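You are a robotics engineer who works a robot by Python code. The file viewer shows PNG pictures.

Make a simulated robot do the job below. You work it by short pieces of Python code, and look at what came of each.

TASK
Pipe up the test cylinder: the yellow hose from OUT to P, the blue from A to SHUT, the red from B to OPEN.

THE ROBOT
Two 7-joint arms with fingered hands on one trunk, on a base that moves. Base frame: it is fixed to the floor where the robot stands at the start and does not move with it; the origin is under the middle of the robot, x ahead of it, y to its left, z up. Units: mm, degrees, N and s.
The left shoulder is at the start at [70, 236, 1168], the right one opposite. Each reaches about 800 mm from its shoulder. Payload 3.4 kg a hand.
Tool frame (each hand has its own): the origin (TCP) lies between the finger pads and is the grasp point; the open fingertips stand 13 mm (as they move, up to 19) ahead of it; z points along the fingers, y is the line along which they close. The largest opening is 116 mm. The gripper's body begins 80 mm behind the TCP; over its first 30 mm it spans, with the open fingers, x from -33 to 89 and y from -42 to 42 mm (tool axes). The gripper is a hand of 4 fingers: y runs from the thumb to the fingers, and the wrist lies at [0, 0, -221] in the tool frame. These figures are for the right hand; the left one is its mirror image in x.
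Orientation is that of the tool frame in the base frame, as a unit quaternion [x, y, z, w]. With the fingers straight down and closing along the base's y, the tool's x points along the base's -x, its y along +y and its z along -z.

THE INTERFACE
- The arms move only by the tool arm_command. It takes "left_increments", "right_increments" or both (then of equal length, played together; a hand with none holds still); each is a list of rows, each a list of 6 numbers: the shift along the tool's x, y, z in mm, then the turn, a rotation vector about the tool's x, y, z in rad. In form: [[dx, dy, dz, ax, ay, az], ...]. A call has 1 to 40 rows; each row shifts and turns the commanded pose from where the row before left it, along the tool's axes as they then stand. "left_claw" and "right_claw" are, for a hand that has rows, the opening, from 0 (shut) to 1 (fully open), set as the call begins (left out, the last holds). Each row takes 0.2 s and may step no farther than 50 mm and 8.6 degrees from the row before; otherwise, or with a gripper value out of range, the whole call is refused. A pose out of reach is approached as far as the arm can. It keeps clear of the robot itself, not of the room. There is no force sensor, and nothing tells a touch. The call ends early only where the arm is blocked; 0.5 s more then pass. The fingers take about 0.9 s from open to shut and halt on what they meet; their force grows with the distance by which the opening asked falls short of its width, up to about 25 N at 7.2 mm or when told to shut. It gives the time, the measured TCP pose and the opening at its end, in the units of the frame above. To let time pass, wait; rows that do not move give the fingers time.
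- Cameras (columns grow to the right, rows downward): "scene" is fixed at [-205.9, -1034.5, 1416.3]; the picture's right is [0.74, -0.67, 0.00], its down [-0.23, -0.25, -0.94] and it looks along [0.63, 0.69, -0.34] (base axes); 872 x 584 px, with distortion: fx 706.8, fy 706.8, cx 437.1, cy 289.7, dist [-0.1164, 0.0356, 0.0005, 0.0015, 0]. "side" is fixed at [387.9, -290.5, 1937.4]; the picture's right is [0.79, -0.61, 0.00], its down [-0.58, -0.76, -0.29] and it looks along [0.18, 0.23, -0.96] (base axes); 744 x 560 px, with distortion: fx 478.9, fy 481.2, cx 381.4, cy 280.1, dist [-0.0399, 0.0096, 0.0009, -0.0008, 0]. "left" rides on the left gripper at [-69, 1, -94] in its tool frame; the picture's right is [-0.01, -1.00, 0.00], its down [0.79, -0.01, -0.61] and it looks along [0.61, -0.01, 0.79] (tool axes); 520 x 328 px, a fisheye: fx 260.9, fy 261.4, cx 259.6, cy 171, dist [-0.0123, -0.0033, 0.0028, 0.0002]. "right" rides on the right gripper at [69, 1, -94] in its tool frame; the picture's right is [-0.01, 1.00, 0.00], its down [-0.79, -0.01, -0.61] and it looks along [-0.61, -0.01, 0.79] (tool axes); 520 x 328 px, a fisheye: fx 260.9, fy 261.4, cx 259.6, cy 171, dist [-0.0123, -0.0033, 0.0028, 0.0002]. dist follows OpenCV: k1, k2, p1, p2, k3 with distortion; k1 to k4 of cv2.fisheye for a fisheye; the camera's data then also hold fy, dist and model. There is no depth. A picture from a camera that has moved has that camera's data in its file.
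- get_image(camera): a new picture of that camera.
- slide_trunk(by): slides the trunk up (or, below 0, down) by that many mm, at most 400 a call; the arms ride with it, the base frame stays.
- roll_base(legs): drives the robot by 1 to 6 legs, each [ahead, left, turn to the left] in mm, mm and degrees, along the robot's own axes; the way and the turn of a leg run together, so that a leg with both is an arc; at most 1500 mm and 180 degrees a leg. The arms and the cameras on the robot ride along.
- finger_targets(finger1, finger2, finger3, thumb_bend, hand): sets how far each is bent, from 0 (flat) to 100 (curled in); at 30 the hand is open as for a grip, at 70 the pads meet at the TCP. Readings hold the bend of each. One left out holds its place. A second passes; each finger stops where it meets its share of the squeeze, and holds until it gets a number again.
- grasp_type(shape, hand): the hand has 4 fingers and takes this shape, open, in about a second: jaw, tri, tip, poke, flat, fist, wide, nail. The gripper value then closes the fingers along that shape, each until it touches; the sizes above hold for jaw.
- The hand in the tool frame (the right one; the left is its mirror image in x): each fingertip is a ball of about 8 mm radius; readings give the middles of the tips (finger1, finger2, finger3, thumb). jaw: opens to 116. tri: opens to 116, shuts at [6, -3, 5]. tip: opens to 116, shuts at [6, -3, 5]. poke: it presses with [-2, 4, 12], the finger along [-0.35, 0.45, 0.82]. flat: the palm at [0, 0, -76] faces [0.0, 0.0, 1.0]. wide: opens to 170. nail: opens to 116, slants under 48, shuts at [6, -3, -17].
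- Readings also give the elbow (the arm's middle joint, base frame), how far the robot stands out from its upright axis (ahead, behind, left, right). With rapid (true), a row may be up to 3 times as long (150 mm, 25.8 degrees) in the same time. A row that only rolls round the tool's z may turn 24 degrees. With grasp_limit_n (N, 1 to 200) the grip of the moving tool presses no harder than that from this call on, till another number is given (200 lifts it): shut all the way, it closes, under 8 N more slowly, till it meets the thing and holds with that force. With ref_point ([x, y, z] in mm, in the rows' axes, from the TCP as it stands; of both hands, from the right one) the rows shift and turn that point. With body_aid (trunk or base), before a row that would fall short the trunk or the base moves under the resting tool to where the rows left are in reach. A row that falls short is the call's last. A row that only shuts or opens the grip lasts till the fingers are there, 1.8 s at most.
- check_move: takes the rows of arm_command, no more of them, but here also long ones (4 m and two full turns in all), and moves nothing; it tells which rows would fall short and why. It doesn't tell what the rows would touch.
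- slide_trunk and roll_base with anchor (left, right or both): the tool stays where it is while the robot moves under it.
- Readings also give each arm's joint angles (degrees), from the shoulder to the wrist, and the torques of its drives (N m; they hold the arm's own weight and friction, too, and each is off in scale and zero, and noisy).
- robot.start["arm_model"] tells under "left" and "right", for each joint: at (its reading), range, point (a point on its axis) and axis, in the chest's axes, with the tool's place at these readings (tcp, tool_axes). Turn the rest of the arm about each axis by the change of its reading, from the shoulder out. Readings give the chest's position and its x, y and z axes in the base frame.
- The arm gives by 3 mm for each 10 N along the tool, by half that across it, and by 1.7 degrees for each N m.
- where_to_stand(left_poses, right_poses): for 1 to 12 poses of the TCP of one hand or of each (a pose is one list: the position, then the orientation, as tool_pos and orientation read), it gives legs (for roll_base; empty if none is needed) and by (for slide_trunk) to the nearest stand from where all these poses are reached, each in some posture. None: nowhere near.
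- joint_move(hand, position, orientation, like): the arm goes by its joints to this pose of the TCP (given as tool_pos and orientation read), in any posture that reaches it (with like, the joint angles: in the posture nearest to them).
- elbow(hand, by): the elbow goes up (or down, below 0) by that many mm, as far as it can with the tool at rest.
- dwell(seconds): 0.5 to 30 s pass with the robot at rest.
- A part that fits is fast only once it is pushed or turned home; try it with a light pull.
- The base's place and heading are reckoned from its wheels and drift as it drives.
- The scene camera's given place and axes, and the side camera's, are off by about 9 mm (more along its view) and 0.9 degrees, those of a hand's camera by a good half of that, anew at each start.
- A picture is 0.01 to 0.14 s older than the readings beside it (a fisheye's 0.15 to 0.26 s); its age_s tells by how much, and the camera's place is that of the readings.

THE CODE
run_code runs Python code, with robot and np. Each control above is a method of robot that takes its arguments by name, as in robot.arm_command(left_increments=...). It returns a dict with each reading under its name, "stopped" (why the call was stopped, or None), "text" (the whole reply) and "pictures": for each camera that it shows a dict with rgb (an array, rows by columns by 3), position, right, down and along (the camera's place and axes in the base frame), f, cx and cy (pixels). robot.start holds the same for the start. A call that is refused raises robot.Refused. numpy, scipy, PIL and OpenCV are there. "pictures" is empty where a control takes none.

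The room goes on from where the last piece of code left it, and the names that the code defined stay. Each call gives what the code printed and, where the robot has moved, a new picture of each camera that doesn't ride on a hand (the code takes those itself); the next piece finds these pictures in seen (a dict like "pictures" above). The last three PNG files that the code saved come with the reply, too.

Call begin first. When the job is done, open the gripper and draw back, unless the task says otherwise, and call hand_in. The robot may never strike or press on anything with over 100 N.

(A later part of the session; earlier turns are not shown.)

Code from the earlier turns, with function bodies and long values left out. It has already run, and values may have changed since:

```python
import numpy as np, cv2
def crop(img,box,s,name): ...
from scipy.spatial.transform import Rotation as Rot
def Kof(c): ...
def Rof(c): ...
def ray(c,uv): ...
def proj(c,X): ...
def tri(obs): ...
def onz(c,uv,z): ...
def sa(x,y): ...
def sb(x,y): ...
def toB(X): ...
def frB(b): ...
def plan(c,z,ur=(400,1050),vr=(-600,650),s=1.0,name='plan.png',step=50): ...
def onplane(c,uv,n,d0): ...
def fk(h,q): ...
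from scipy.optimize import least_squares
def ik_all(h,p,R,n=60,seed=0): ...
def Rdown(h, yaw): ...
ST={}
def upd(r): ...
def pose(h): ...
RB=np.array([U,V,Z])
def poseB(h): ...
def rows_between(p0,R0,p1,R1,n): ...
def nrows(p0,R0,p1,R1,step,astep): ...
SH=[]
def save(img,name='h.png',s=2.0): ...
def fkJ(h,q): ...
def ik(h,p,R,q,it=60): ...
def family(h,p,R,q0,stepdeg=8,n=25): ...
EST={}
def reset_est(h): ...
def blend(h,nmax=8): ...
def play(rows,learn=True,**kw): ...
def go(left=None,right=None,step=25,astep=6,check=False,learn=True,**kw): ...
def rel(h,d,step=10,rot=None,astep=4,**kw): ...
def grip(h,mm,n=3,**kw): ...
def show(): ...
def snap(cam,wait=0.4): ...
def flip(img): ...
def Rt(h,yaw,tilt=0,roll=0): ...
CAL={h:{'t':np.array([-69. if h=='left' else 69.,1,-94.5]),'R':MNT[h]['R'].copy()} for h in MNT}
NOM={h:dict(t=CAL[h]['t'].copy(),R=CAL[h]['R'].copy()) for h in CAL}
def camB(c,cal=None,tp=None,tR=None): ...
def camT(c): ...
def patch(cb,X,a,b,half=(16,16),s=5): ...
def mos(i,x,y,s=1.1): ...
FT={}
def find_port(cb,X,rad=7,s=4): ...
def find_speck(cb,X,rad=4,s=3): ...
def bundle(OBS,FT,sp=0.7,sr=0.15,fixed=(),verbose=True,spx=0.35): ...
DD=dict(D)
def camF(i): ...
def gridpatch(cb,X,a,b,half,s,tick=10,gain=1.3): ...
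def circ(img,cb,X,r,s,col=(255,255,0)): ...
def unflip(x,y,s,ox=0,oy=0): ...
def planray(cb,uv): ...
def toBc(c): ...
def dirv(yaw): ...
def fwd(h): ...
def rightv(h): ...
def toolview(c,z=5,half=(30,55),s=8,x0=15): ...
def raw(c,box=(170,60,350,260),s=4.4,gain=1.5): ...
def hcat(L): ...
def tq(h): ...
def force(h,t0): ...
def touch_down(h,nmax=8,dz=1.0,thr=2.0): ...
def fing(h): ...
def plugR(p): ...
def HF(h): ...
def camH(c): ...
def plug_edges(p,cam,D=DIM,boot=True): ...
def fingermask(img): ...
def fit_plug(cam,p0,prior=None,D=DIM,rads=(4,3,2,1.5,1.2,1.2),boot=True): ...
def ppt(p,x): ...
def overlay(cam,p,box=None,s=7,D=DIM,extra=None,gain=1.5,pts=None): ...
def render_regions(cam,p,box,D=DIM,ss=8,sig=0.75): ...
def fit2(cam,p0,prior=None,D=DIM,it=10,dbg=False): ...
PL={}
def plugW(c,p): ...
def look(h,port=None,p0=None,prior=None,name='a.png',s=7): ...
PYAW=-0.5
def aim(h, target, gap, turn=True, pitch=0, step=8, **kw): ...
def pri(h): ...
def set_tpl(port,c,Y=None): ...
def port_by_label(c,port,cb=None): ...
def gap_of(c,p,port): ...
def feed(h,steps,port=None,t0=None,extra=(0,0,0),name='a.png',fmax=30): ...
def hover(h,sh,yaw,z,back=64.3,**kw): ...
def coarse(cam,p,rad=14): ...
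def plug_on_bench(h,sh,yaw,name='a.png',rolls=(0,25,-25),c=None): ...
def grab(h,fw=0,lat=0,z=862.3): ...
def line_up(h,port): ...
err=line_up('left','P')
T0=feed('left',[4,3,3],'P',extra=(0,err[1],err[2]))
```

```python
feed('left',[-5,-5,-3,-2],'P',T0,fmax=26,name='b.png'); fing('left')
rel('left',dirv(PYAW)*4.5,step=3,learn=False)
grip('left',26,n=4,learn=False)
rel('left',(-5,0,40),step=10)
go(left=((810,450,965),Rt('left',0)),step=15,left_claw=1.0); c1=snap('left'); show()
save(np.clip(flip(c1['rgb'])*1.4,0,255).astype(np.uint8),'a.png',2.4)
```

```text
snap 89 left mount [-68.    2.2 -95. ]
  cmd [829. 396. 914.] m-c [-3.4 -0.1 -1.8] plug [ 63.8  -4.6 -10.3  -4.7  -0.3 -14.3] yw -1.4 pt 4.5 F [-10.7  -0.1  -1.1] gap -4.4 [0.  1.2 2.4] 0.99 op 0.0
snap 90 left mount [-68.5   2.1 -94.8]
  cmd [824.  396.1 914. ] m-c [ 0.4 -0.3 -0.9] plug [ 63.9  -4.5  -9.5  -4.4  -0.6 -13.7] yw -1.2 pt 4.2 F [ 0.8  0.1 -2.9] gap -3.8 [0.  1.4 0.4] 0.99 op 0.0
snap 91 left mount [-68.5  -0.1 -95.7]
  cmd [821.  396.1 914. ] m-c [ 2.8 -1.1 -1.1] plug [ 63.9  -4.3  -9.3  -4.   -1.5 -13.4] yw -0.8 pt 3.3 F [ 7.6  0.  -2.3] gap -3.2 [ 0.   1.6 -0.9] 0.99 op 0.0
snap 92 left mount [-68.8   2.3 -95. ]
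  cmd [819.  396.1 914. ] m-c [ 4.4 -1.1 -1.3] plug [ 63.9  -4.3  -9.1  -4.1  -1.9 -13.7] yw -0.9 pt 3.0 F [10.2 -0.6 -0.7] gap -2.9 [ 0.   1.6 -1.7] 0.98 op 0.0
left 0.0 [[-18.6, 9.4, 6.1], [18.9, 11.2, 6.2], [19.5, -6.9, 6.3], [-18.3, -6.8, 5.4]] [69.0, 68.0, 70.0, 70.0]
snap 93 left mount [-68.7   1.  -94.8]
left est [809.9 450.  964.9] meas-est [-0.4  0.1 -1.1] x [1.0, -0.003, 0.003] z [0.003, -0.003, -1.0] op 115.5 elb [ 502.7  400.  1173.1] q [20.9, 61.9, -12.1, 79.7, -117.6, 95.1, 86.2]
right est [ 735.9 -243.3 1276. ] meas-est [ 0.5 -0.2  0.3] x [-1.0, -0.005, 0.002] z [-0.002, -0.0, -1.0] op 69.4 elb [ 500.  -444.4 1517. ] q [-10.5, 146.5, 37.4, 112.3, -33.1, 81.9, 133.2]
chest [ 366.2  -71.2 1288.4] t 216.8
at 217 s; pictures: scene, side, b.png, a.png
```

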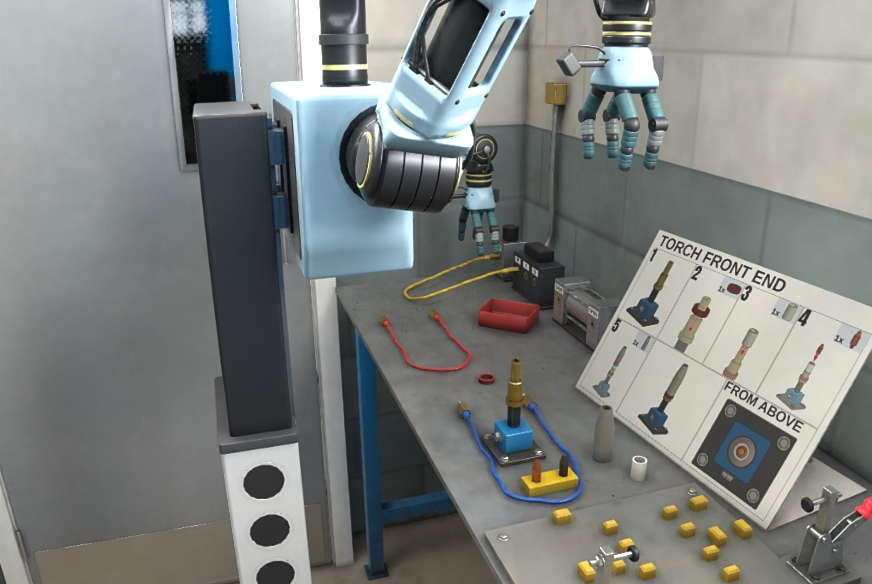

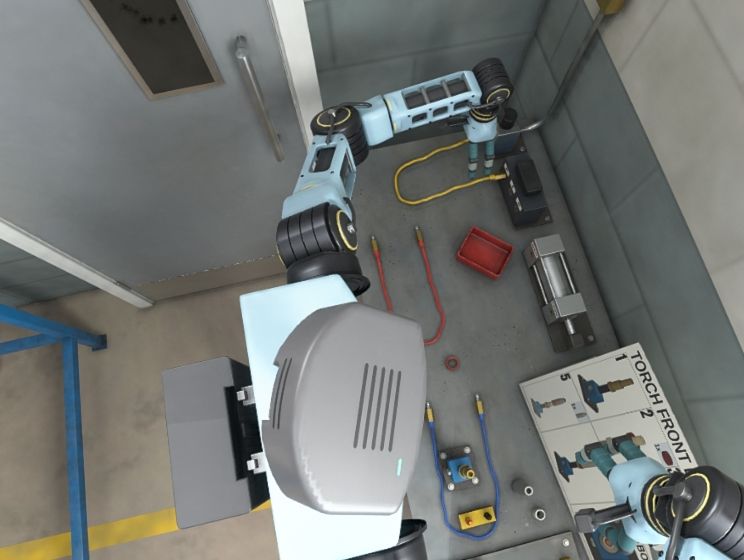

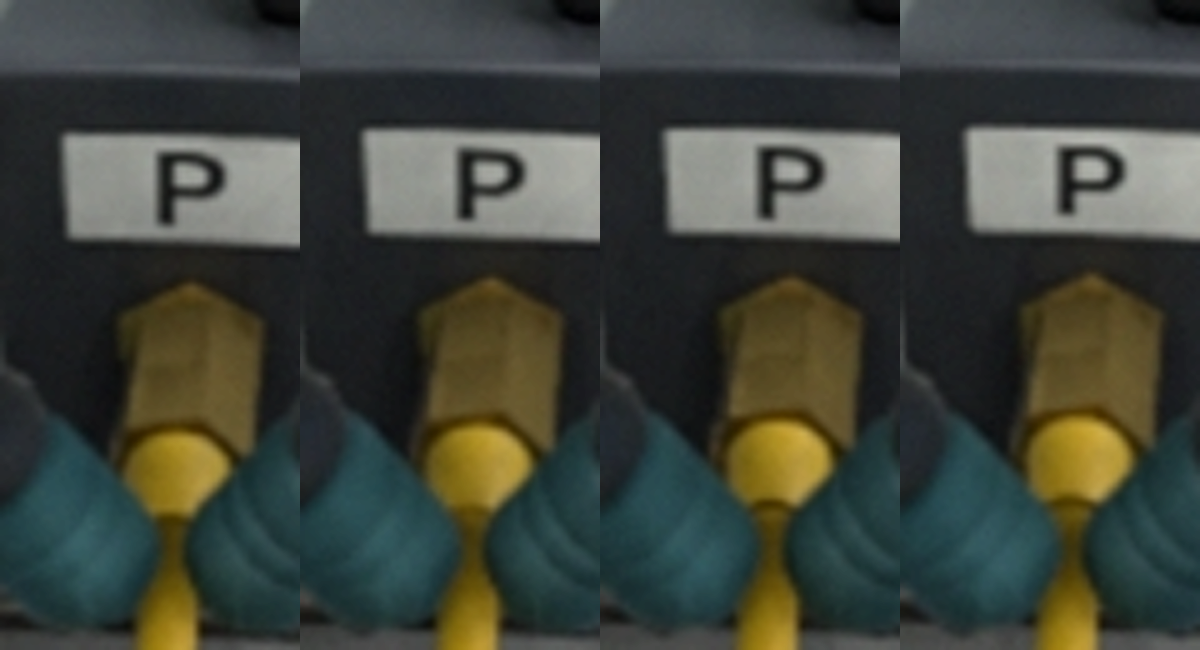

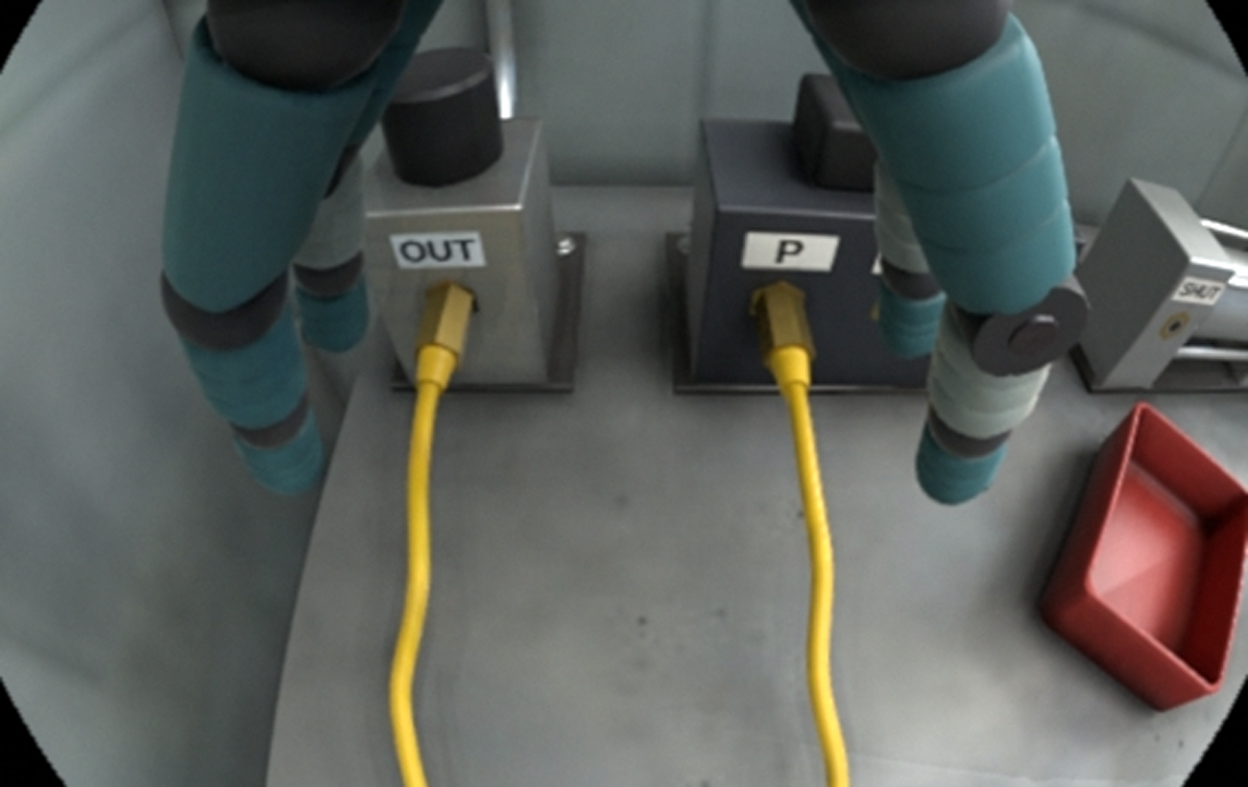

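```python
go(left=((740,330,1080),Rt('left',0)),step=20,left_claw=0.3)
def inchest(base,p,R):
    Rz=Rot.from_euler('z',base[3],degrees=True).as_matrix(); return Rz.T@(np.array(p,float)-np.array(base[:3])),Rz.T@R,Rz
def best(h,base,p,R,seeds):
    pc,Rc,Rz=inchest(base,p,R); out=[]
    for q0 in seeds:
        F_=family(h,pc,Rc,q0,stepdeg=20,n=12)
        for m,q,e in F_:
            if m>0: out.append((m,q,Rz@e+np.array(base[:3])))
        if out: break
    if not out: return None
    return max(out,key=lambda a:a[0])
sL=[[40,60,-50,90,70,-80,0],[40,60,-50,100,70,-80,90],[40,60,-50,70,70,-80,-90]]; sR=[[40,60,50,90,-70,80,40],[40,60,50,70,-70,80,130]]
for base in ((200,-150,1288,0),(220,-220,1288,15),(250,-260,1288,25)):
    print('BASE',base)
    for h,p,yw in (('left',(571,-156,863),86),('left',(505,-156,900),86),('right',(684,-165,863),86),('left',(520,-250,1130),86),('right',(700,-250,1130),86)):
        b=best(h,base,p,Rt(h,yw),sL if h=='left' else sR); print('  ',h,p,None if b is None else (round(b[0]),b[1],b[2]))
for base in ((370,0,1288,20),(370,-30,1288,25)):
    print('BASE',base)
    for h,p,yw,tl in (('left',(830,348,913),0,6),('left',(740,348,950),0,6),('right',(830,188,913),0,6),('right',(740,170,950),0,6),('left',(830,302,913),0,6),('right',(830,46,913),0,6),('left',(545,240,863),90,0),('right',(655,240,863),90,0)):
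        b=best(h,base,p,Rt(h,yw,tl),sL if h=='left' else sR); print('  ',h,p,None if b is None else (round(b[0]),b[1],b[2]))
plan(seen['side'],855,ur=(450,950),vr=(-450,600),s=1.3,name='a.png');
```

```text
BASE (200, -150, 1288, 0)
   left (571, -156, 863) (38, array([  68.4,   14.5, -103.7,   93.2,   67.2,  -73.2,   80.6]), array([ 517.8,  127.8, 1182.5]))
   left (505, -156, 900) (34, array([  68.5,   17.6, -102.3,  110.2,   64. ,  -80.4,   93.1]), array([ 515.9,  142.1, 1184.5]))
   right (684, -165, 863) (33, array([  60.9,    9.6,  -85.5,   66.7, -116.3,   78.5,   62.7]), array([ 508.6, -403.6, 1157.4]))
   left (520, -250, 1130) (22, array([108. ,  -0.7, -93.2,  97.2, 107.6, -84.5,  92.5]), array([ 527.5,   54.2, 1371.6]))
   right (700, -250, 1130) (31, array([ 111.4,   27.1, -107.6,   87.2,  -70.5,   83.9,   60.1]), array([ 508.6, -486.4, 1374.1]))
BASE (220, -220, 1288, 15)
   left (571, -156, 863) (34, array([ 59.1,  11.9, -94.8,  92.3,  59. , -81.1,  65.2]), array([ 442.4,  113.5, 1146.1]))
   left (505, -156, 900) (33, array([  69.4,   15.9, -104. ,  111.3,   64.2,  -79.8,   81.1]), array([ 454.1,  137.3, 1187.3]))
   right (684, -165, 863) (43, array([  72.8,   21. , -104.1,   81.3, -103.7,   68.1,   84. ]), array([ 607.8, -435.1, 1203.8]))
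   left (520, -250, 1130) (20, array([109.3,  -2.8, -92.1, 101.7, 108.5, -83.3,  84.1]), array([ 482.7,   51.5, 1377.5]))
   right (700, -250, 1130) (6, array([-59.6, 140.3,  64.4, 103.7, -68.5,  80.2,  75.9]), array([ 581.1, -527.8, 1392.9]))
BASE (250, -260, 1288, 25)
   left (571, -156, 863) (33, array([ 59. ,  10. , -96.5,  94. ,  58.5, -81.4,  59.2]), array([ 415. ,   98.9, 1144.7]))
   left (505, -156, 900) (30, array([  69.5,   15.2, -105.3,  113.5,   63.3,  -80. ,   74.4]), array([ 420.2,  129.6, 1186.5]))
   right (684, -165, 863) (43, array([  67. ,   30.3,  -97.9,   92.4, -111.5,   72.1,   95.9]), array([ 666.6, -451.4, 1187.6]))
   left (520, -250, 1130) (19, array([110. ,  -3.8, -90.6, 106.6, 108.8, -82.6,  80. ]), array([ 461.7,   47.9, 1381.1]))
   right (700, -250, 1130) (13, array([-53.2, 131.2,  60. , 116.2, -69. ,  79.5,  88.2]), array([ 642.7, -546.1, 1396.5]))
BASE (370, 0, 1288, 20)
   left (830, 348, 913) (46, array([ 74.2,  33.1, -94.5,  75.8,  77.5, -68.8, -64.6]), array([ 530.5,  443.3, 1220.1]))
   left (740, 348, 950) (39, array([  84.3,   51.1, -104.3,  105.3,   77.7,  -68.2,  -52.9]), array([ 465.7,  494.3, 1262.5]))
   right (830, 188, 913) (10, array([  47. ,   -1.5,  -57.1,   68.6, -148.1,   96.1,  162.3]), array([ 701.2,  -97.4, 1114.2]))
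   right (740, 170, 950) (2, array([  31.7,   -3.2,  -51.7,   93.7, -161.4,  113.4,  166.3]), array([ 650.2, -109. , 1066.9]))
   left (830, 302, 913) (45, array([ 74.5,  29.2, -95.7,  78.6,  75.8, -69.6, -57.5]), array([ 543.6,  430.1, 1218.7]))
   right (830, 46, 913) (11, array([  29.8,   21.6,  -45.3,  101. , -148.7,  103.7,  156.9]), array([ 681.1, -224.8, 1071.5]))
   left (545, 240, 863) (10, array([  58. ,   56.7, -107. ,  133.8,   45.3,  -73.6,   66.8]), array([ 413.6,  494.3, 1189.5]))
   right (655, 240, 863) (14, array([  57.4,   -9. ,  -93.8,   70.8, -121. ,   81.5,  103.3]), array([ 699.5,  -55.7, 1144.1]))
BASE (370, -30, 1288, 25)
   left (830, 348, 913) (47, array([ 75.3,  25.4, -95.5,  64.8,  81. , -68.2, -73.3]), array([ 519.5,  401.2, 1220.5]))
   left (740, 348, 950) (42, array([  85.7,   45.1, -105.3,   97.2,   81.5,  -67. ,  -60.6]), array([ 449.5,  459.8, 1265.1]))
   right (830, 188, 913) (8, array([  46.9,   -1. ,  -54.4,   67.1, -149.4,   96.2,  164. ]), array([ 710.5, -100.7, 1114.6]))
   right (740, 170, 950) (2, array([  33.2,   -2.8,  -50.5,   91.6, -160.6,  112.9,  169.6]), array([ 665.5, -113.7, 1071.2]))
   left (830, 302, 913) (46, array([ 75.5,  22.6, -96.5,  69.1,  79. , -68.7, -65.8]), array([ 528.5,  391.5, 1219.8]))
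   right (830, 46, 913) (10, array([  28.5,   21.9,  -43.1,  101.4, -149.7,  104.5,  159.9]), array([ 696.2, -230.7, 1069.1]))
   left (545, 240, 863) (14, array([ 22.3,  54.9, -66.4, 130.1,  40.9, -86. ,  43.8]), array([ 314.6,  435. , 1127.4]))
   right (655, 240, 863) (14, array([  59. ,   -9.5,  -93.6,   66.5, -118.9,   80. ,  104.6]), array([ 705.3,  -53.3, 1150.8]))
at 219 s; pictures: scene, side, a.png
```

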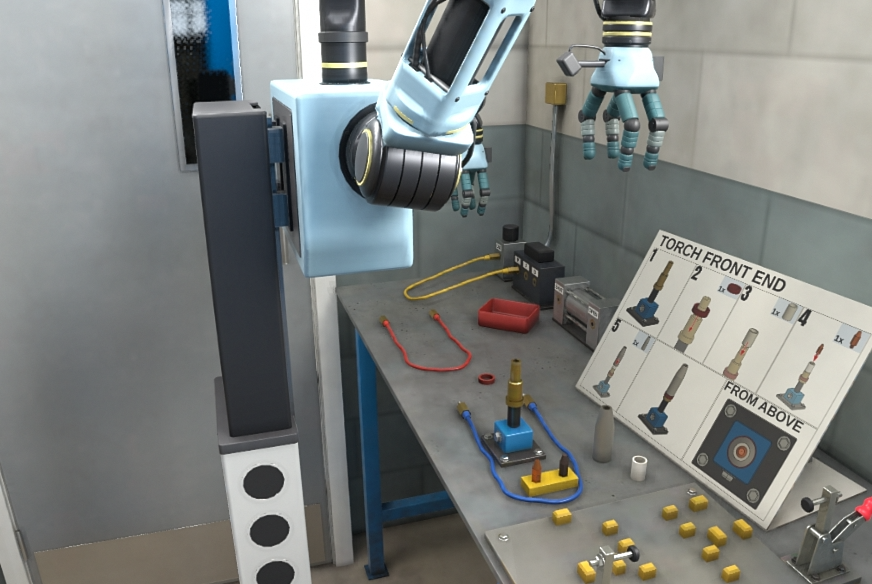

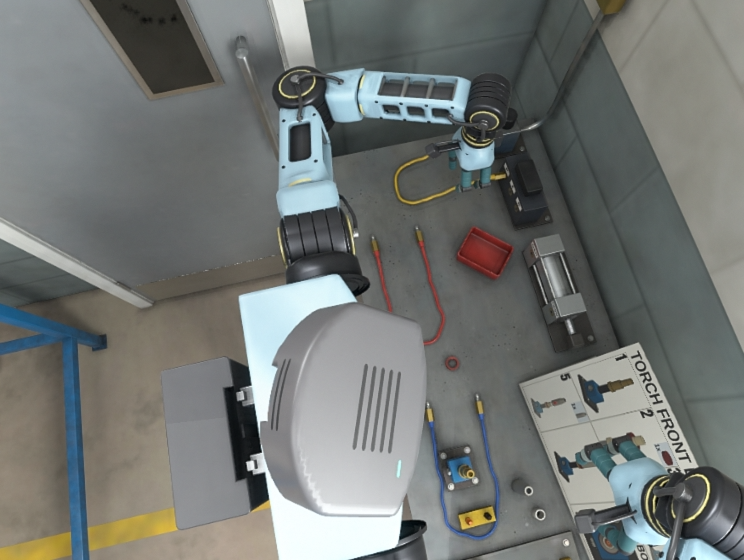

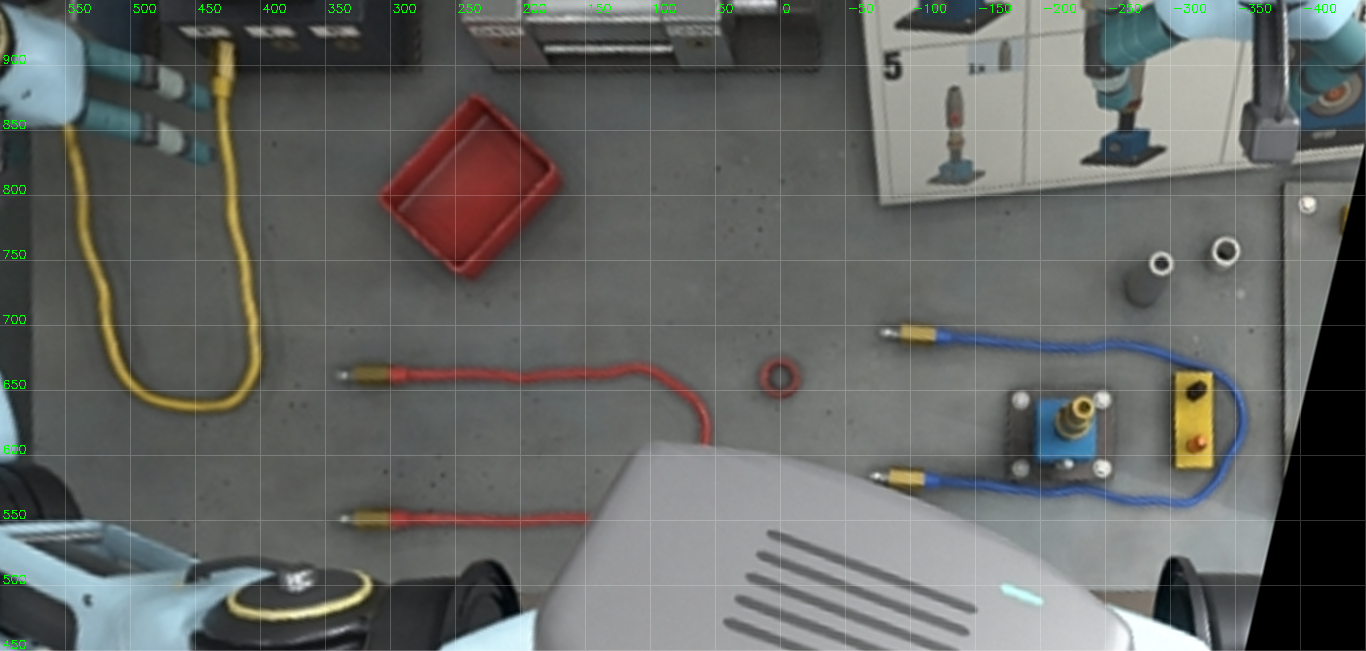

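```python
go(left=((740,250,1160),None),step=20)
upd(robot.roll_base(legs=[[-165,-80,0]])); reset_est('left'); reset_est('right'); show()
def jmove(h,p,R,like):
    r=upd(robot.joint_move(hand=h,position=list(RB.T@np.array(p,float)),orientation=list(Rot.from_matrix(RB.T@R).as_quat()),like=list(map(float,like)))); reset_est(h); return r
base=(*toB(ST['chest position']),0.4)
for h,p,yw,q0 in (('left',(590,130,1160),30,[85,30,-100,100,85,-85,0]),('right',(610,-330,1200),45,[90,30,-100,100,85,-85,-90])):
    pc,Rc,_=inchest(base,p,Rt(h,yw)); s=ik(h,pc,Rc,q0); print(h,s[0],s[1][3])
    try: jmove(h,p,Rt(h,yw),s[0])
    except robot.Refused as e: print('refused',e)
    show()
```

```text
left est [ 583.5  168.3 1160.4] meas-est [0. 0. 0.] x [1.0, -0.003, 0.0] z [0.0, -0.002, -1.0] op 34.8 elb [ 324.   332.5 1399.1] q [-10.9, 113.4, 20.7, 122.3, -66.1, 84.7, 127.4]
right est [ 578.  -326.4 1275.6] meas-est [0. 0. 0.] x [-1.0, -0.002, 0.004] z [-0.004, -0.001, -1.0] op 69.4 elb [ 344.  -523.2 1518.5] q [-10.6, 146.6, 37.4, 112.2, -33.1, 81.8, 133.1]
chest [ 209.  -150.6 1287.3] t 223.5
left [ 104.    72.6  -87.4  121.8  102.2 -101.4   -9.9] [172.7 488.7  28.1]
left est [ 590.   130.5 1160.4] meas-est [0. 0. 0.] x [0.868, 0.496, -0.004] z [-0.004, -0.002, -1.0] op 34.8 elb [ 377.2  336.1 1309.7] q [102.3, 73.1, -84.6, 122.0, 102.4, -102.6, -9.9]
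right est [ 578.  -326.4 1275.6] meas-est [-3.3  0.7  1.8] x [-1.0, -0.002, 0.002] z [-0.002, -0.0, -1.0] op 69.4 elb [ 342.3 -520.8 1515.2] q [-10.4, 146.7, 37.4, 111.9, -32.9, 82.2, 133.0]
chest [ 207.4 -150.5 1285. ] t 227.6
right [ 107.6   52.5  -85.3  114.3  107.9 -102.4  -70.4] [ 246.8 -435.5   60.4]
left est [ 590.   130.5 1160.4] meas-est [ 0.  -0.1 -0.2] x [0.867, 0.498, -0.004] z [-0.004, -0.002, -1.0] op 34.8 elb [ 378.4  337.4 1310.5] q [101.3, 73.2, -83.8, 122.2, 102.1, -102.5, -9.8]
right est [ 609.4 -328.9 1200.3] meas-est [0. 0. 0.] x [-0.709, -0.705, -0.003] z [-0.001, 0.004, -1.0] op 69.8 elb [ 462.  -585.2 1338.3] q [104.4, 51.7, -81.2, 114.2, 106.8, -104.1, -69.6]
chest [ 207.8 -150.1 1286.8] t 231.6
at 232 s; pictures: scene, side
```

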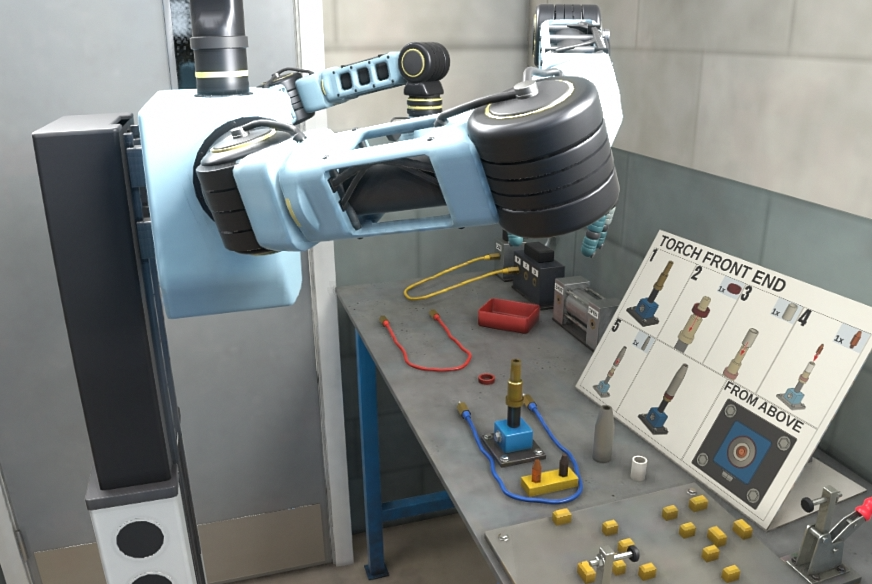

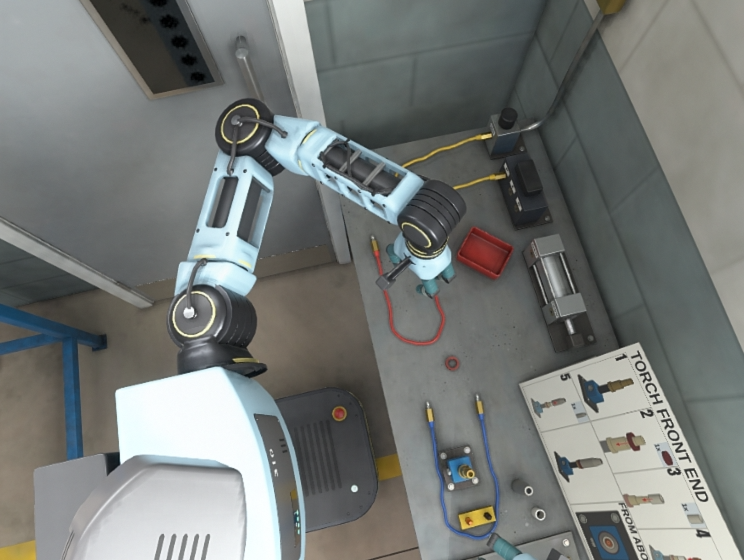

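```python
go(right=((630,-130,1090),Rt('right',45)),left=((590,230,1160),None),right_claw=1.0,step=20); show()
views=[((640,-100,1000),45,0),((640,-70,950),90,0),((650,-55,925),40,0),((620,-30,940),0,0),((670,-60,960),50,25),((680,-70,950),120,0),((660,-50,905),65,0),((690,-50,930),20,15)]
cs=[]
for p,yw,tl in views:
    go(right=(p,Rt('right',yw,tl)),step=20); cs.append(snap('right',0.7)); print(poseB('right')[0]-EST['right']['p'],toB(ST['right_elbow']),ST['right_joint angles'])
im=np.vstack([np.hstack([flip(cs[i]['rgb']),flip(cs[i+1]['rgb'])]) for i in range(0,8,2)]); save(im,s=1.1)
```

```text
left est [ 589.6  230.1 1160.6] meas-est [-0.4  0.1  0.5] x [0.867, 0.498, -0.002] z [-0.001, -0.003, -1.0] op 34.8 elb [ 321.7  355.  1301.5] q [99.1, 85.7, -82.3, 115.8, 98.2, -104.8, -29.0]
right est [ 630.3 -130.  1089.1] meas-est [ 0.3  0.  -0.9] x [-0.709, -0.705, 0.001] z [0.003, -0.005, -1.0] op 115.1 elb [ 548.1 -427.5 1310.4] q [94.2, 14.0, -90.7, 94.2, 93.7, -90.2, -54.7]
chest [ 209.2 -150.  1289.6] t 235.1
snap 94 right mount [ 70.1   1.5 -93.9]
[ 0.3 -0.8  0.9] [ 546.2 -391.  1269.4] [86.8, 6.8, -97.7, 85.1, 87.4, -81.7, -56.7]
snap 95 right mount [ 69.5   0.8 -95.1]
[-0.7 -1.1 -0.7] [ 545.4 -354.  1239.9] [81.2, -0.9, -100.9, 74.9, 84.1, -77.5, -102.8]
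snap 96 right mount [ 69.6   1.  -94.4]
[ 0.9 -0.7 -1. ] [ 535.3 -330.9 1224.9] [77.7, -6.1, -101.8, 65.2, 82.6, -75.7, -56.5]
snap 97 right mount [ 69.5   2.2 -95.1]
[-0.2 -0.5 -0.3] [ 538.  -317.6 1226.7] [78.9, -8.4, -100.2, 69.3, 82.7, -78.1, -10.6]
snap 98 right mount [ 70.5   2.2 -93.7]
[-0.5 -0.7 -0.6] [ 543.3 -420.1 1248. ] [83.0, 12.5, -105.4, 93.9, 64.7, -53.8, -48.8]
snap 99 right mount [ 68.4   0.4 -96.4]
[ 0.  -1.6 -1.1] [ 543.4 -334.3 1253.3] [83.3, -5.2, -104.6, 62.4, 90.4, -74.4, -141.5]
snap 100 right mount [ 68.7   0.1 -95. ]
[-0.9 -0.6 -0.9] [ 529.7 -313.9 1225.8] [77.5, -9.9, -106.7, 57.9, 86.8, -71.1, -84.6]
snap 101 right mount [ 69.3  -0.3 -94.1]
[-0.2  0.4  0.1] [ 543.5 -343.  1247.7] [82.5, -3.1, -108.5, 72.9, 73.5, -62.9, -26.6]
at 254 s; pictures: scene, side, h.png
```

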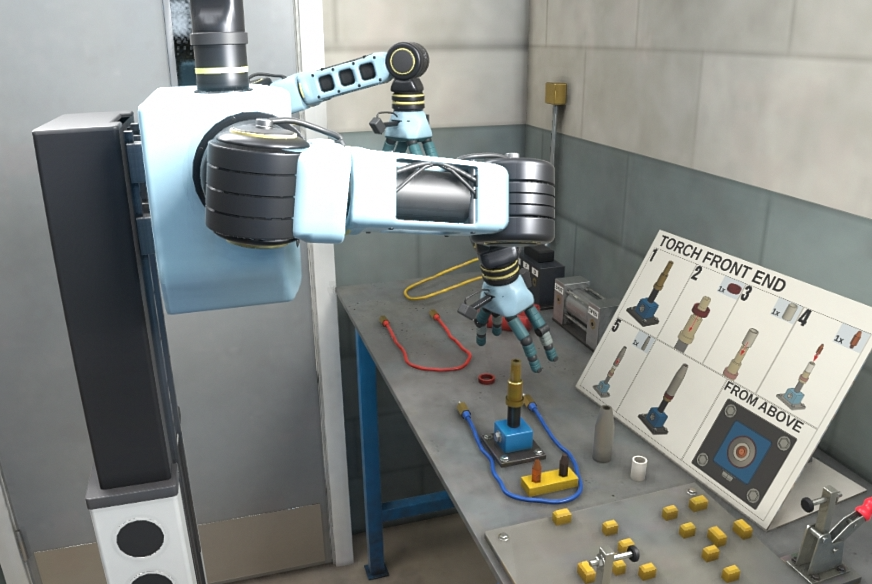

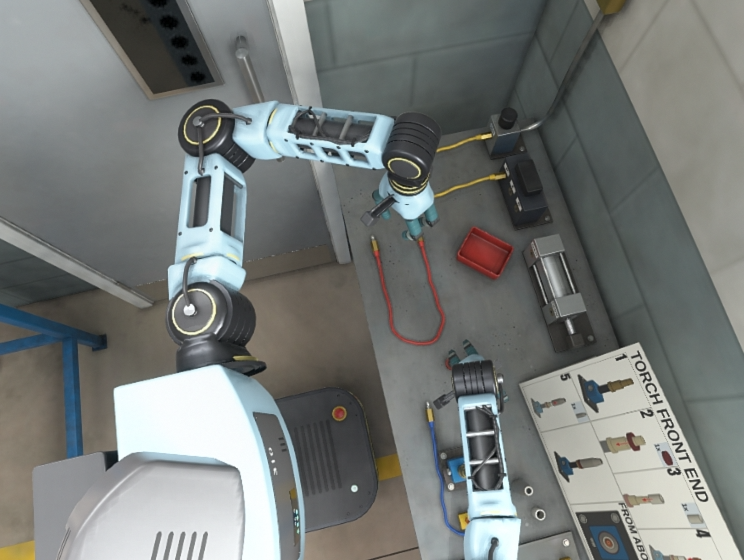

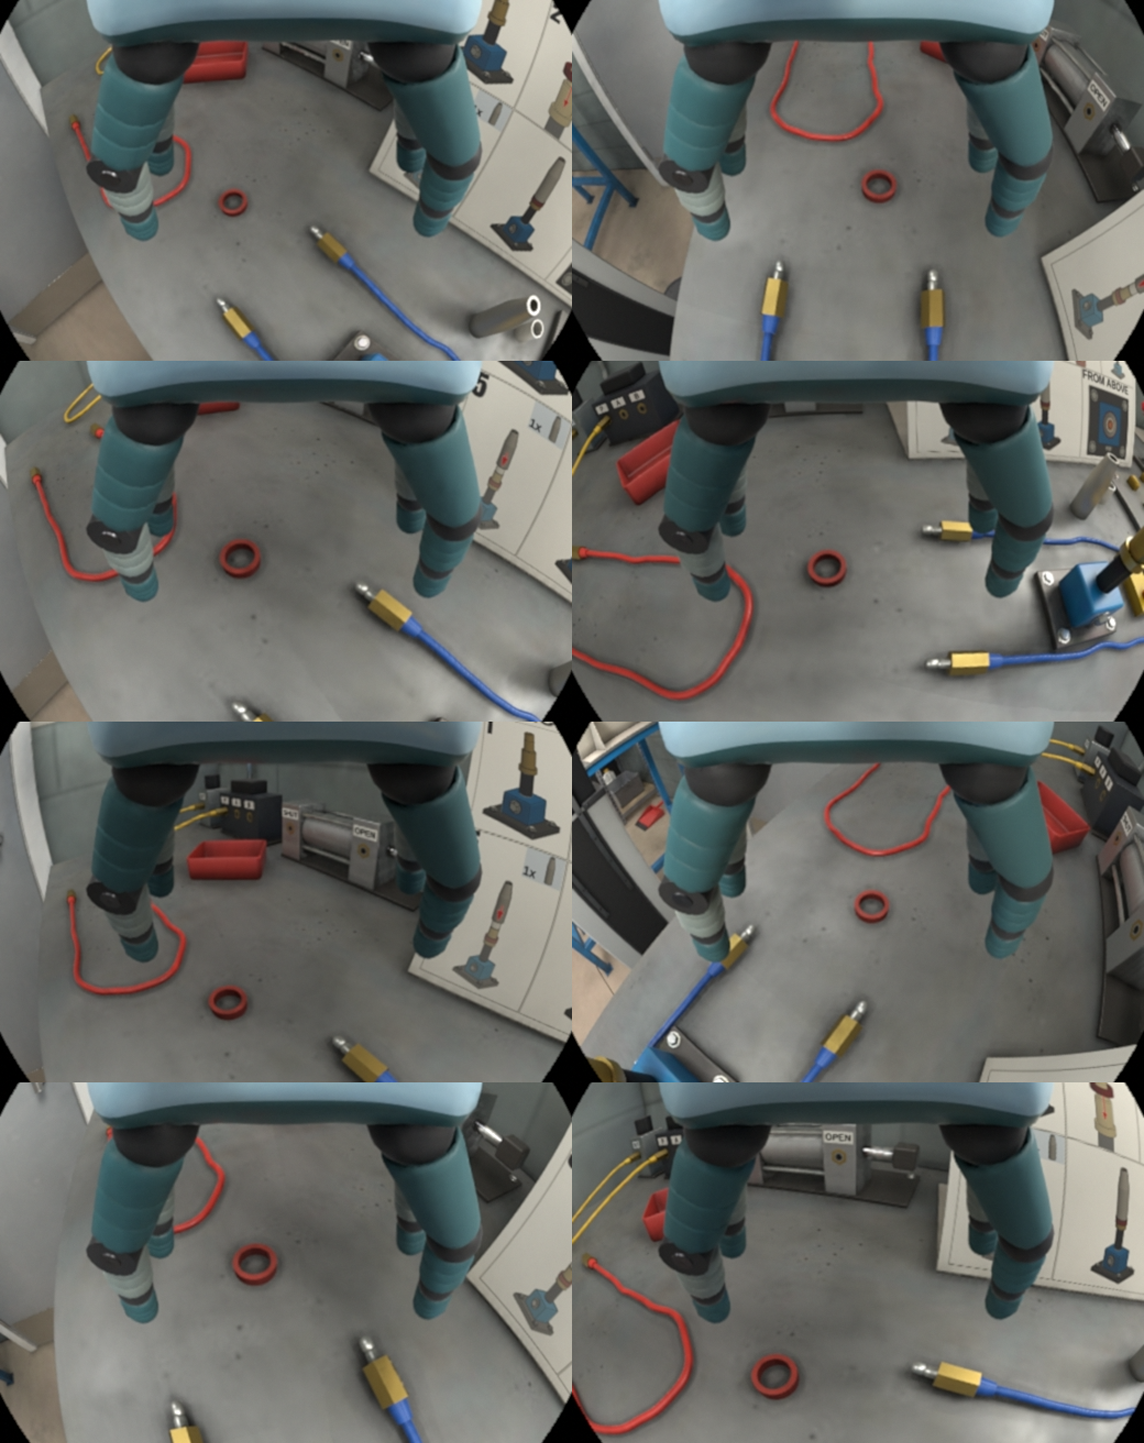

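```python
ids=list(range(94,102))
def mos2(i,x,y,s=1.1):
    k=i-94; x=(x+.5)/s-.5-520*(k%2); y=(y+.5)/s-.5-328*(k//2); return np.array([519-x,327-y])
man={'ring':{94:(233,202),95:(879,186),96:(240,558),97:(827,567),98:(227,1001),99:(871,906),100:(255,1263),101:(774,1376)},
'OPEN':{94:(338,58),95:(1090,112),98:(364,852),101:(839,1156)}}
for k,o in man.items():
    X,e=tri([(camB(SH[i]),mos2(i,*uv)) for i,uv in o.items()]); FT[k]=X; print(k,X,np.array(e).tolist())
def find_ring(cb,X):
    im,ii,jj=patch(cb,X,(0,-1,0),(-1,0,0),half=(30,30),s=4); f=im.astype(float)
    m=(((f[...,0]-f[...,1])/(f[...,0]+10))>0.3).astype(np.uint8); cn=max(cv2.findContours(m,cv2.RETR_EXTERNAL,cv2.CHAIN_APPROX_NONE)[0],key=cv2.contourArea); M=cv2.moments(cv2.convexHull(cn))
    Y=X+np.array([-(M['m01']/M['m00']/4-30),-(M['m10']/M['m00']/4-30),0]); return proj(cb,Y),Y
OB2=[]
for i in ids:
    uv,Y=find_ring(camB(SH[i]),FT['ring']); OB2.append((i,'ring',uv))
for i in (95,98,101):
    uv,sc,Y=find_port(camB(SH[i]),FT['OPEN'],rad=9); print(i,sc,Y-FT['OPEN']); OB2.append((i,'OPEN',uv))
cal,F,D,e=bundle(OB2,FT,verbose=False); CAL['right']=cal['right']; DD.update(D); print(F['ring'],F['OPEN'],CAL['right']['t'])
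from scipy.ndimage import maximum_filter
def specks(cb,z=851,thr=3.0):
    X0=np.array([700,10,z]); s=2; im,ii,jj=patch(cb,X0,(0,-1,0),(-1,0,0),half=(150,170),s=s); f=im.astype(np.float32); g=f.mean(2)
    d=cv2.GaussianBlur(g,(0,0),3*s)-cv2.GaussianBlur(g,(0,0),0.9*s)
    bad=((f.max(2)-f.min(2)>18)|(g<45)|(np.abs(cv2.GaussianBlur(g,(0,0),2*s)-cv2.GaussianBlur(g,(0,0),6*s))>7)).astype(np.uint8); bad=cv2.dilate(bad,np.ones((21,21),np.uint8))>0
    pk=(d==maximum_filter(d,9))&(d>thr)&~bad; W=X0+np.c_[-jj[pk],-ii[pk],0*ii[pk]]
    ok=np.linalg.norm(W-cb['position'],axis=1)<300; return W[ok],d[pk][ok]
SP={i:specks(camF(i)) for i in ids}; print([len(SP[i][0]) for i in ids])
allp=np.vstack([np.c_[SP[i][0],np.full(len(SP[i][0]),i)] for i in ids]); used=np.zeros(len(allp),bool); n=0
while True:
    dm=np.linalg.norm(allp[:,None,:2]-allp[None,:,:2],axis=2)<2.5; dm&=~used[None]; dm&=~used[:,None]; cnt=dm.sum(1); j=np.argmax(cnt)
    if cnt[j]<4: break
    g=allp[dm[j]]; used|=dm[j]
    if len(set(g[:,3]))<len(g): continue
    k='r%d'%n; n+=1; F[k]=g[:,:3].mean(0)
    for a_ in g: OB2.append((int(a_[3]),k,proj(camF(int(a_[3])),a_[:3])))
print(n); FT.update(F)
cal,F,D,e=bundle(OB2,FT)
```

```text
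ring [658.   -8.8 855. ] [[0.5, 0.3], [-1.0, 0.5], [-0.7, 1.0], [-1.2, 1.3], [-0.7, -4.2], [-0.6, 1.3], [0.1, 2.4], [1.2, -2.6]]
OPEN [871.2  35.  909.8] [[1.1, 1.1], [0.9, -1.3], [-1.1, -0.2], [-0.2, 0.5]]
95 0.9049606 [0.  2.5 1. ]
98 0.9092016 [0.  3.6 1. ]
101 0.8954963 [ 0.   1.2 -1.5]
[658.   -7.5 858. ] [881.8  41.5 912. ] [  72.1   -0.9 -103.9]
[6, 12, 22, 14, 10, 18, 18, 25]
11
rms 0.176979296891644 max 0.7554609112947333 (100, 'r1')
right [3.43, -1.22, -9.19, 0.19, 0.15, 0.01] [1.21, 0.96, 1.91, 0.2, 0.23, 0.35]
OPEN [886.2  43.8 910.7] [3.7 2.5 2.8]
r0 [684.4 -48.  852. ] [0.6 0.5 2.7]
r1 [613.8 -33.3 851.3] [0.7 0.6 2.7]
r10 [770.1   6.4 855.2] [1.9 1.5 3.1]
r2 [705.6  -4.6 853.1] [0.7 0.8 2.7]
r3 [693.6   0.1 853.3] [0.7 0.8 2.7]
r4 [691.1   9.9 853.3] [0.7 0.8 2.7]
r5 [635.1  -4.4 852.2] [0.7 0.9 2.8]
r6 [581.2 -55.1 850.2] [1.  0.8 2.7]
r7 [672.1  25.2 852.6] [0.7 1.  2.7]
r8 [625.7 -60.1 851.4] [0.6 0.6 2.7]
r9 [758.5   9.1 854.8] [1.3 1.1 2.8]
ring [658.2  -7.2 857.5] [0.6 0.7 2.6]
94 [-0.43, -0.33, 0.04, -0.02, 0.03, 0.03]
95 [0.16, -0.35, -0.38, -0.09, 0.1, -0.17]
96 [0.19, -0.38, -0.01, -0.02, -0.08, 0.35]
97 [0.25, 0.14, 0.11, 0.02, -0.01, 0.03]
98 [-0.08, -0.59, -0.3, -0.04, 0.04, -0.28]
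99 [-0.23, 0.34, -0.76, -0.01, 0.05, -0.15]
100 [0.31, 0.49, 0.61, 0.08, -0.12, 0.09]
101 [-0.19, 0.71, 0.69, 0.03, 0.01, 0.12]
at 254 s; pictures: none, as the robot has not moved
```

```python
def bundle(OBS,FT,sp=0.7,sr=0.15,fixed=(),verbose=True,spx=0.35,zpri=None,extra=None):
    ids=sorted({o[0] for o in OBS}); ks=sorted({o[1] for o in OBS}-set(fixed)); hs=sorted({SH[i]['cam'] for i in ids})
    def unpack(x):
        cal={h:{'t':NOM[h]['t']+x[6*j:6*j+3],'R':NOM[h]['R']@Rot.from_rotvec(np.radians(x[6*j+3:6*j+6])).as_matrix()} for j,h in enumerate(hs)}
        o=6*len(hs); F=dict(FT); F.update({k:FT[k]+x[o+3*j:o+3*j+3] for j,k in enumerate(ks)}); o+=3*len(ks)
        return cal,F,{i:x[o+6*j:o+6*j+6] for j,i in enumerate(ids)}
    def f(x,full=False):
        cal,F,D=unpack(x)
        C={i:camB(SH[i],cal[SH[i]['cam']],SH[i]['tp']+D[i][:3],Rot.from_rotvec(np.radians(D[i][3:])).as_matrix()@SH[i]['tR']) for i in ids}
        e=np.array([proj(C[i],F[k])-uv for i,k,uv in OBS])
        if full: return e
        pr=[np.r_[D[i][:3]/sp,D[i][3:]/sr] for i in ids]+[np.r_[x[6*j:6*j+3]/4,x[6*j+3:6*j+6]/0.6] for j in range(len(hs))]
        return np.r_[e.ravel()/spx,np.concatenate(pr),extra(cal,F) if extra else []]
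    s=least_squares(f,np.zeros(6*len(hs)+3*len(ks)+6*len(ids)),loss='soft_l1',f_scale=2)
    cal,F,D=unpack(s.x); e=f(s.x,True); sd=np.sqrt(np.diag(np.linalg.inv(s.jac.T@s.jac)))
    print('rms',np.sqrt((e**2).mean()),'cost',s.cost)
    for j,h in enumerate(hs): print(h,np.round(s.x[6*j:6*j+6],2).tolist(),np.round(sd[6*j:6*j+6],2).tolist())
    if verbose:
        for j,k in enumerate(ks): print(k,F[k],sd[6*len(hs)+3*j:6*len(hs)+3*j+3])
        for i in ids: print(i,np.round(D[i],2).tolist())
    return cal,F,D,e
rk=[k for k in F if k[0]=='r' and k!='ring']
cal,F,D,e=bundle(OB2,FT,extra=lambda cal,F:np.array([(F[k][2]-851)/0.3 for k in rk]))
CAL['right']=cal['right']; DD.update(D)
L=[]
for c in (SH[93],SH[97]):
    s=3; im=np.clip(cv2.resize(c['rgb'],None,fx=s,fy=s,interpolation=cv2.INTER_CUBIC)*1.4,0,255).astype(np.uint8); y=c['st'][c['cam']+'_opening']/2+8
    for sx in (-19,19):
        for sy in (-y,y): circ(im,camT(c),(sx,sy,5),8,s)
    L.append(flip(im)[0:720,150:1450])
save(np.vstack(L),'a.png',1)
```

```text
rms 0.1863035493700828 cost 39.98058583777142
right [2.46, -1.87, -9.64, 0.43, -0.31, 0.01] [0.95, 0.93, 1.44, 0.18, 0.19, 0.34]
OPEN [889.2  45.5 907. ] [3.4 2.4 1.5]
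r0 [684.2 -48.  850.9] [0.5 0.5 0.3]
r1 [613.3 -33.4 850.9] [0.7 0.6 0.3]
r10 [772.3   8.1 851. ] [1.1 1.  0.3]
r2 [705.8  -4.1 851. ] [0.6 0.7 0.3]
r3 [693.7   0.7 851.2] [0.6 0.7 0.3]
r4 [691.3  10.6 851.2] [0.6 0.7 0.3]
r5 [634.7  -4.1 851. ] [0.6 0.7 0.3]
r6 [580.8 -55.4 850.7] [0.8 0.7 0.3]
r7 [671.9  25.8 851. ] [0.7 0.8 0.3]
r8 [625.2 -60.1 851. ] [0.6 0.6 0.3]
r9 [760.1  10.5 851.1] [1.  0.9 0.3]
ring [657.9  -7.  856.3] [0.6 0.6 0.4]
94 [-0.03, -0.21, 0.12, -0.01, -0.01, 0.01]
95 [0.03, -0.16, -0.05, -0.05, 0.16, -0.28]
96 [0.1, -0.36, -0.21, -0.02, -0.08, 0.4]
97 [0.28, -0.02, -0.0, -0.03, 0.04, 0.31]
98 [-0.04, -0.62, -0.54, -0.08, 0.05, -0.43]
99 [-0.18, 0.29, 0.06, -0.02, 0.14, -0.32]
100 [0.05, 0.4, 0.51, 0.07, -0.09, 0.03]
101 [-0.2, 0.7, 0.06, -0.01, 0.04, 0.18]
at 254 s; pictures: a.png
```

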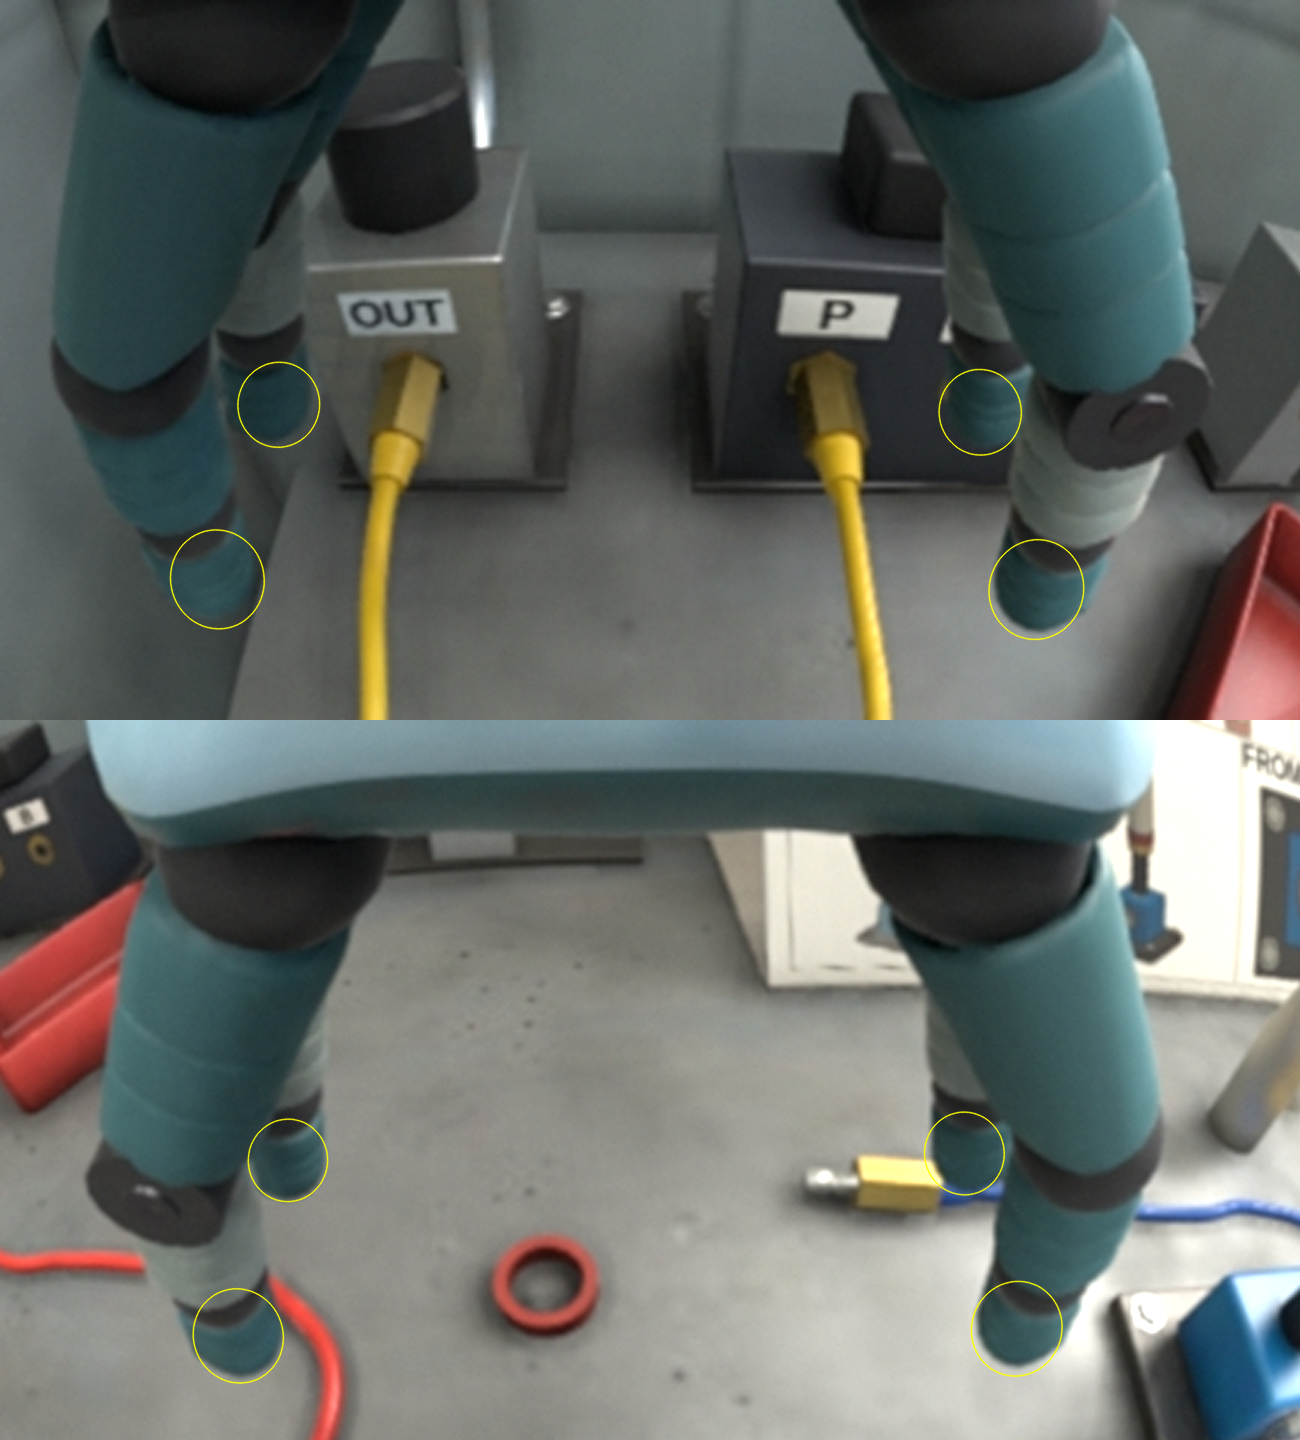

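```python
FT.update(F)
go(right=((690,-60,1060),Rt('right',45)),step=20)
go(right=((630,-260,1060),Rt('right',90)),step=20); ca=snap('right',0.7)
go(right=((640,-350,1070),Rt('right',90)),step=20); cb_=snap('right',0.7); show()
def planH(c,z,ur,vr,s=2.5,step=25):
    X0=np.array([(ur[0]+ur[1])/2,(vr[0]+vr[1])/2,z]); hv,hu=(vr[1]-vr[0])//2,(ur[1]-ur[0])//2
    im=patch(camB(c),X0,(0,-1,0),(-1,0,0),half=(hv,hu),s=s)[0].copy(); ov=im.copy()
    for u in range(int(np.ceil(ur[0]/step)*step),ur[1],step):
        y=int((ur[1]-u)*s); cv2.line(ov,(0,y),(im.shape[1],y),(255,255,255),1)
        for t in (im,ov): cv2.putText(t,str(u),(2,y-2),0,0.4,(0,255,0),1)
    for v in range(int(np.ceil(vr[0]/step)*step),vr[1],step):
        x=int((vr[1]-v)*s); cv2.line(ov,(x,0),(x,im.shape[0]),(255,255,255),1)
        for t in (im,ov): cv2.putText(t,str(v),(x+2,12),0,0.4,(0,255,0),1)
    return cv2.addWeighted(im,0.78,ov,0.22,0)
save(planH(ca,856,(490,770),(-400,-50),s=3),'a.png',1); save(planH(cb_,856,(490,770),(-420,-70),s=3),'b.png',1)
```

```text
snap 102 right mount [ 70.7   1.7 -94.8]
snap 103 right mount [ 69.    2.4 -95.1]
left est [ 589.3  230.3 1161. ] meas-est [-0.   1.1 -0.4] x [0.867, 0.498, -0.002] z [-0.001, -0.003, -1.0] op 34.8 elb [ 323.   356.2 1308.8] q [99.6, 86.0, -83.9, 116.0, 97.7, -103.8, -29.2]
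right est [ 639.9 -350.2 1069.9] meas-est [-1.  -1.3 -0.8] x [0.001, -1.0, -0.002] z [0.004, 0.002, -1.0] op 115.1 elb [ 452.9 -598.  1309.4] q [95.5, 55.4, -97.1, 114.2, 91.8, -86.2, -121.4]
chest [ 208.  -151.1 1294.8] t 260.4
at 260 s; pictures: scene, side, a.png, b.png
```

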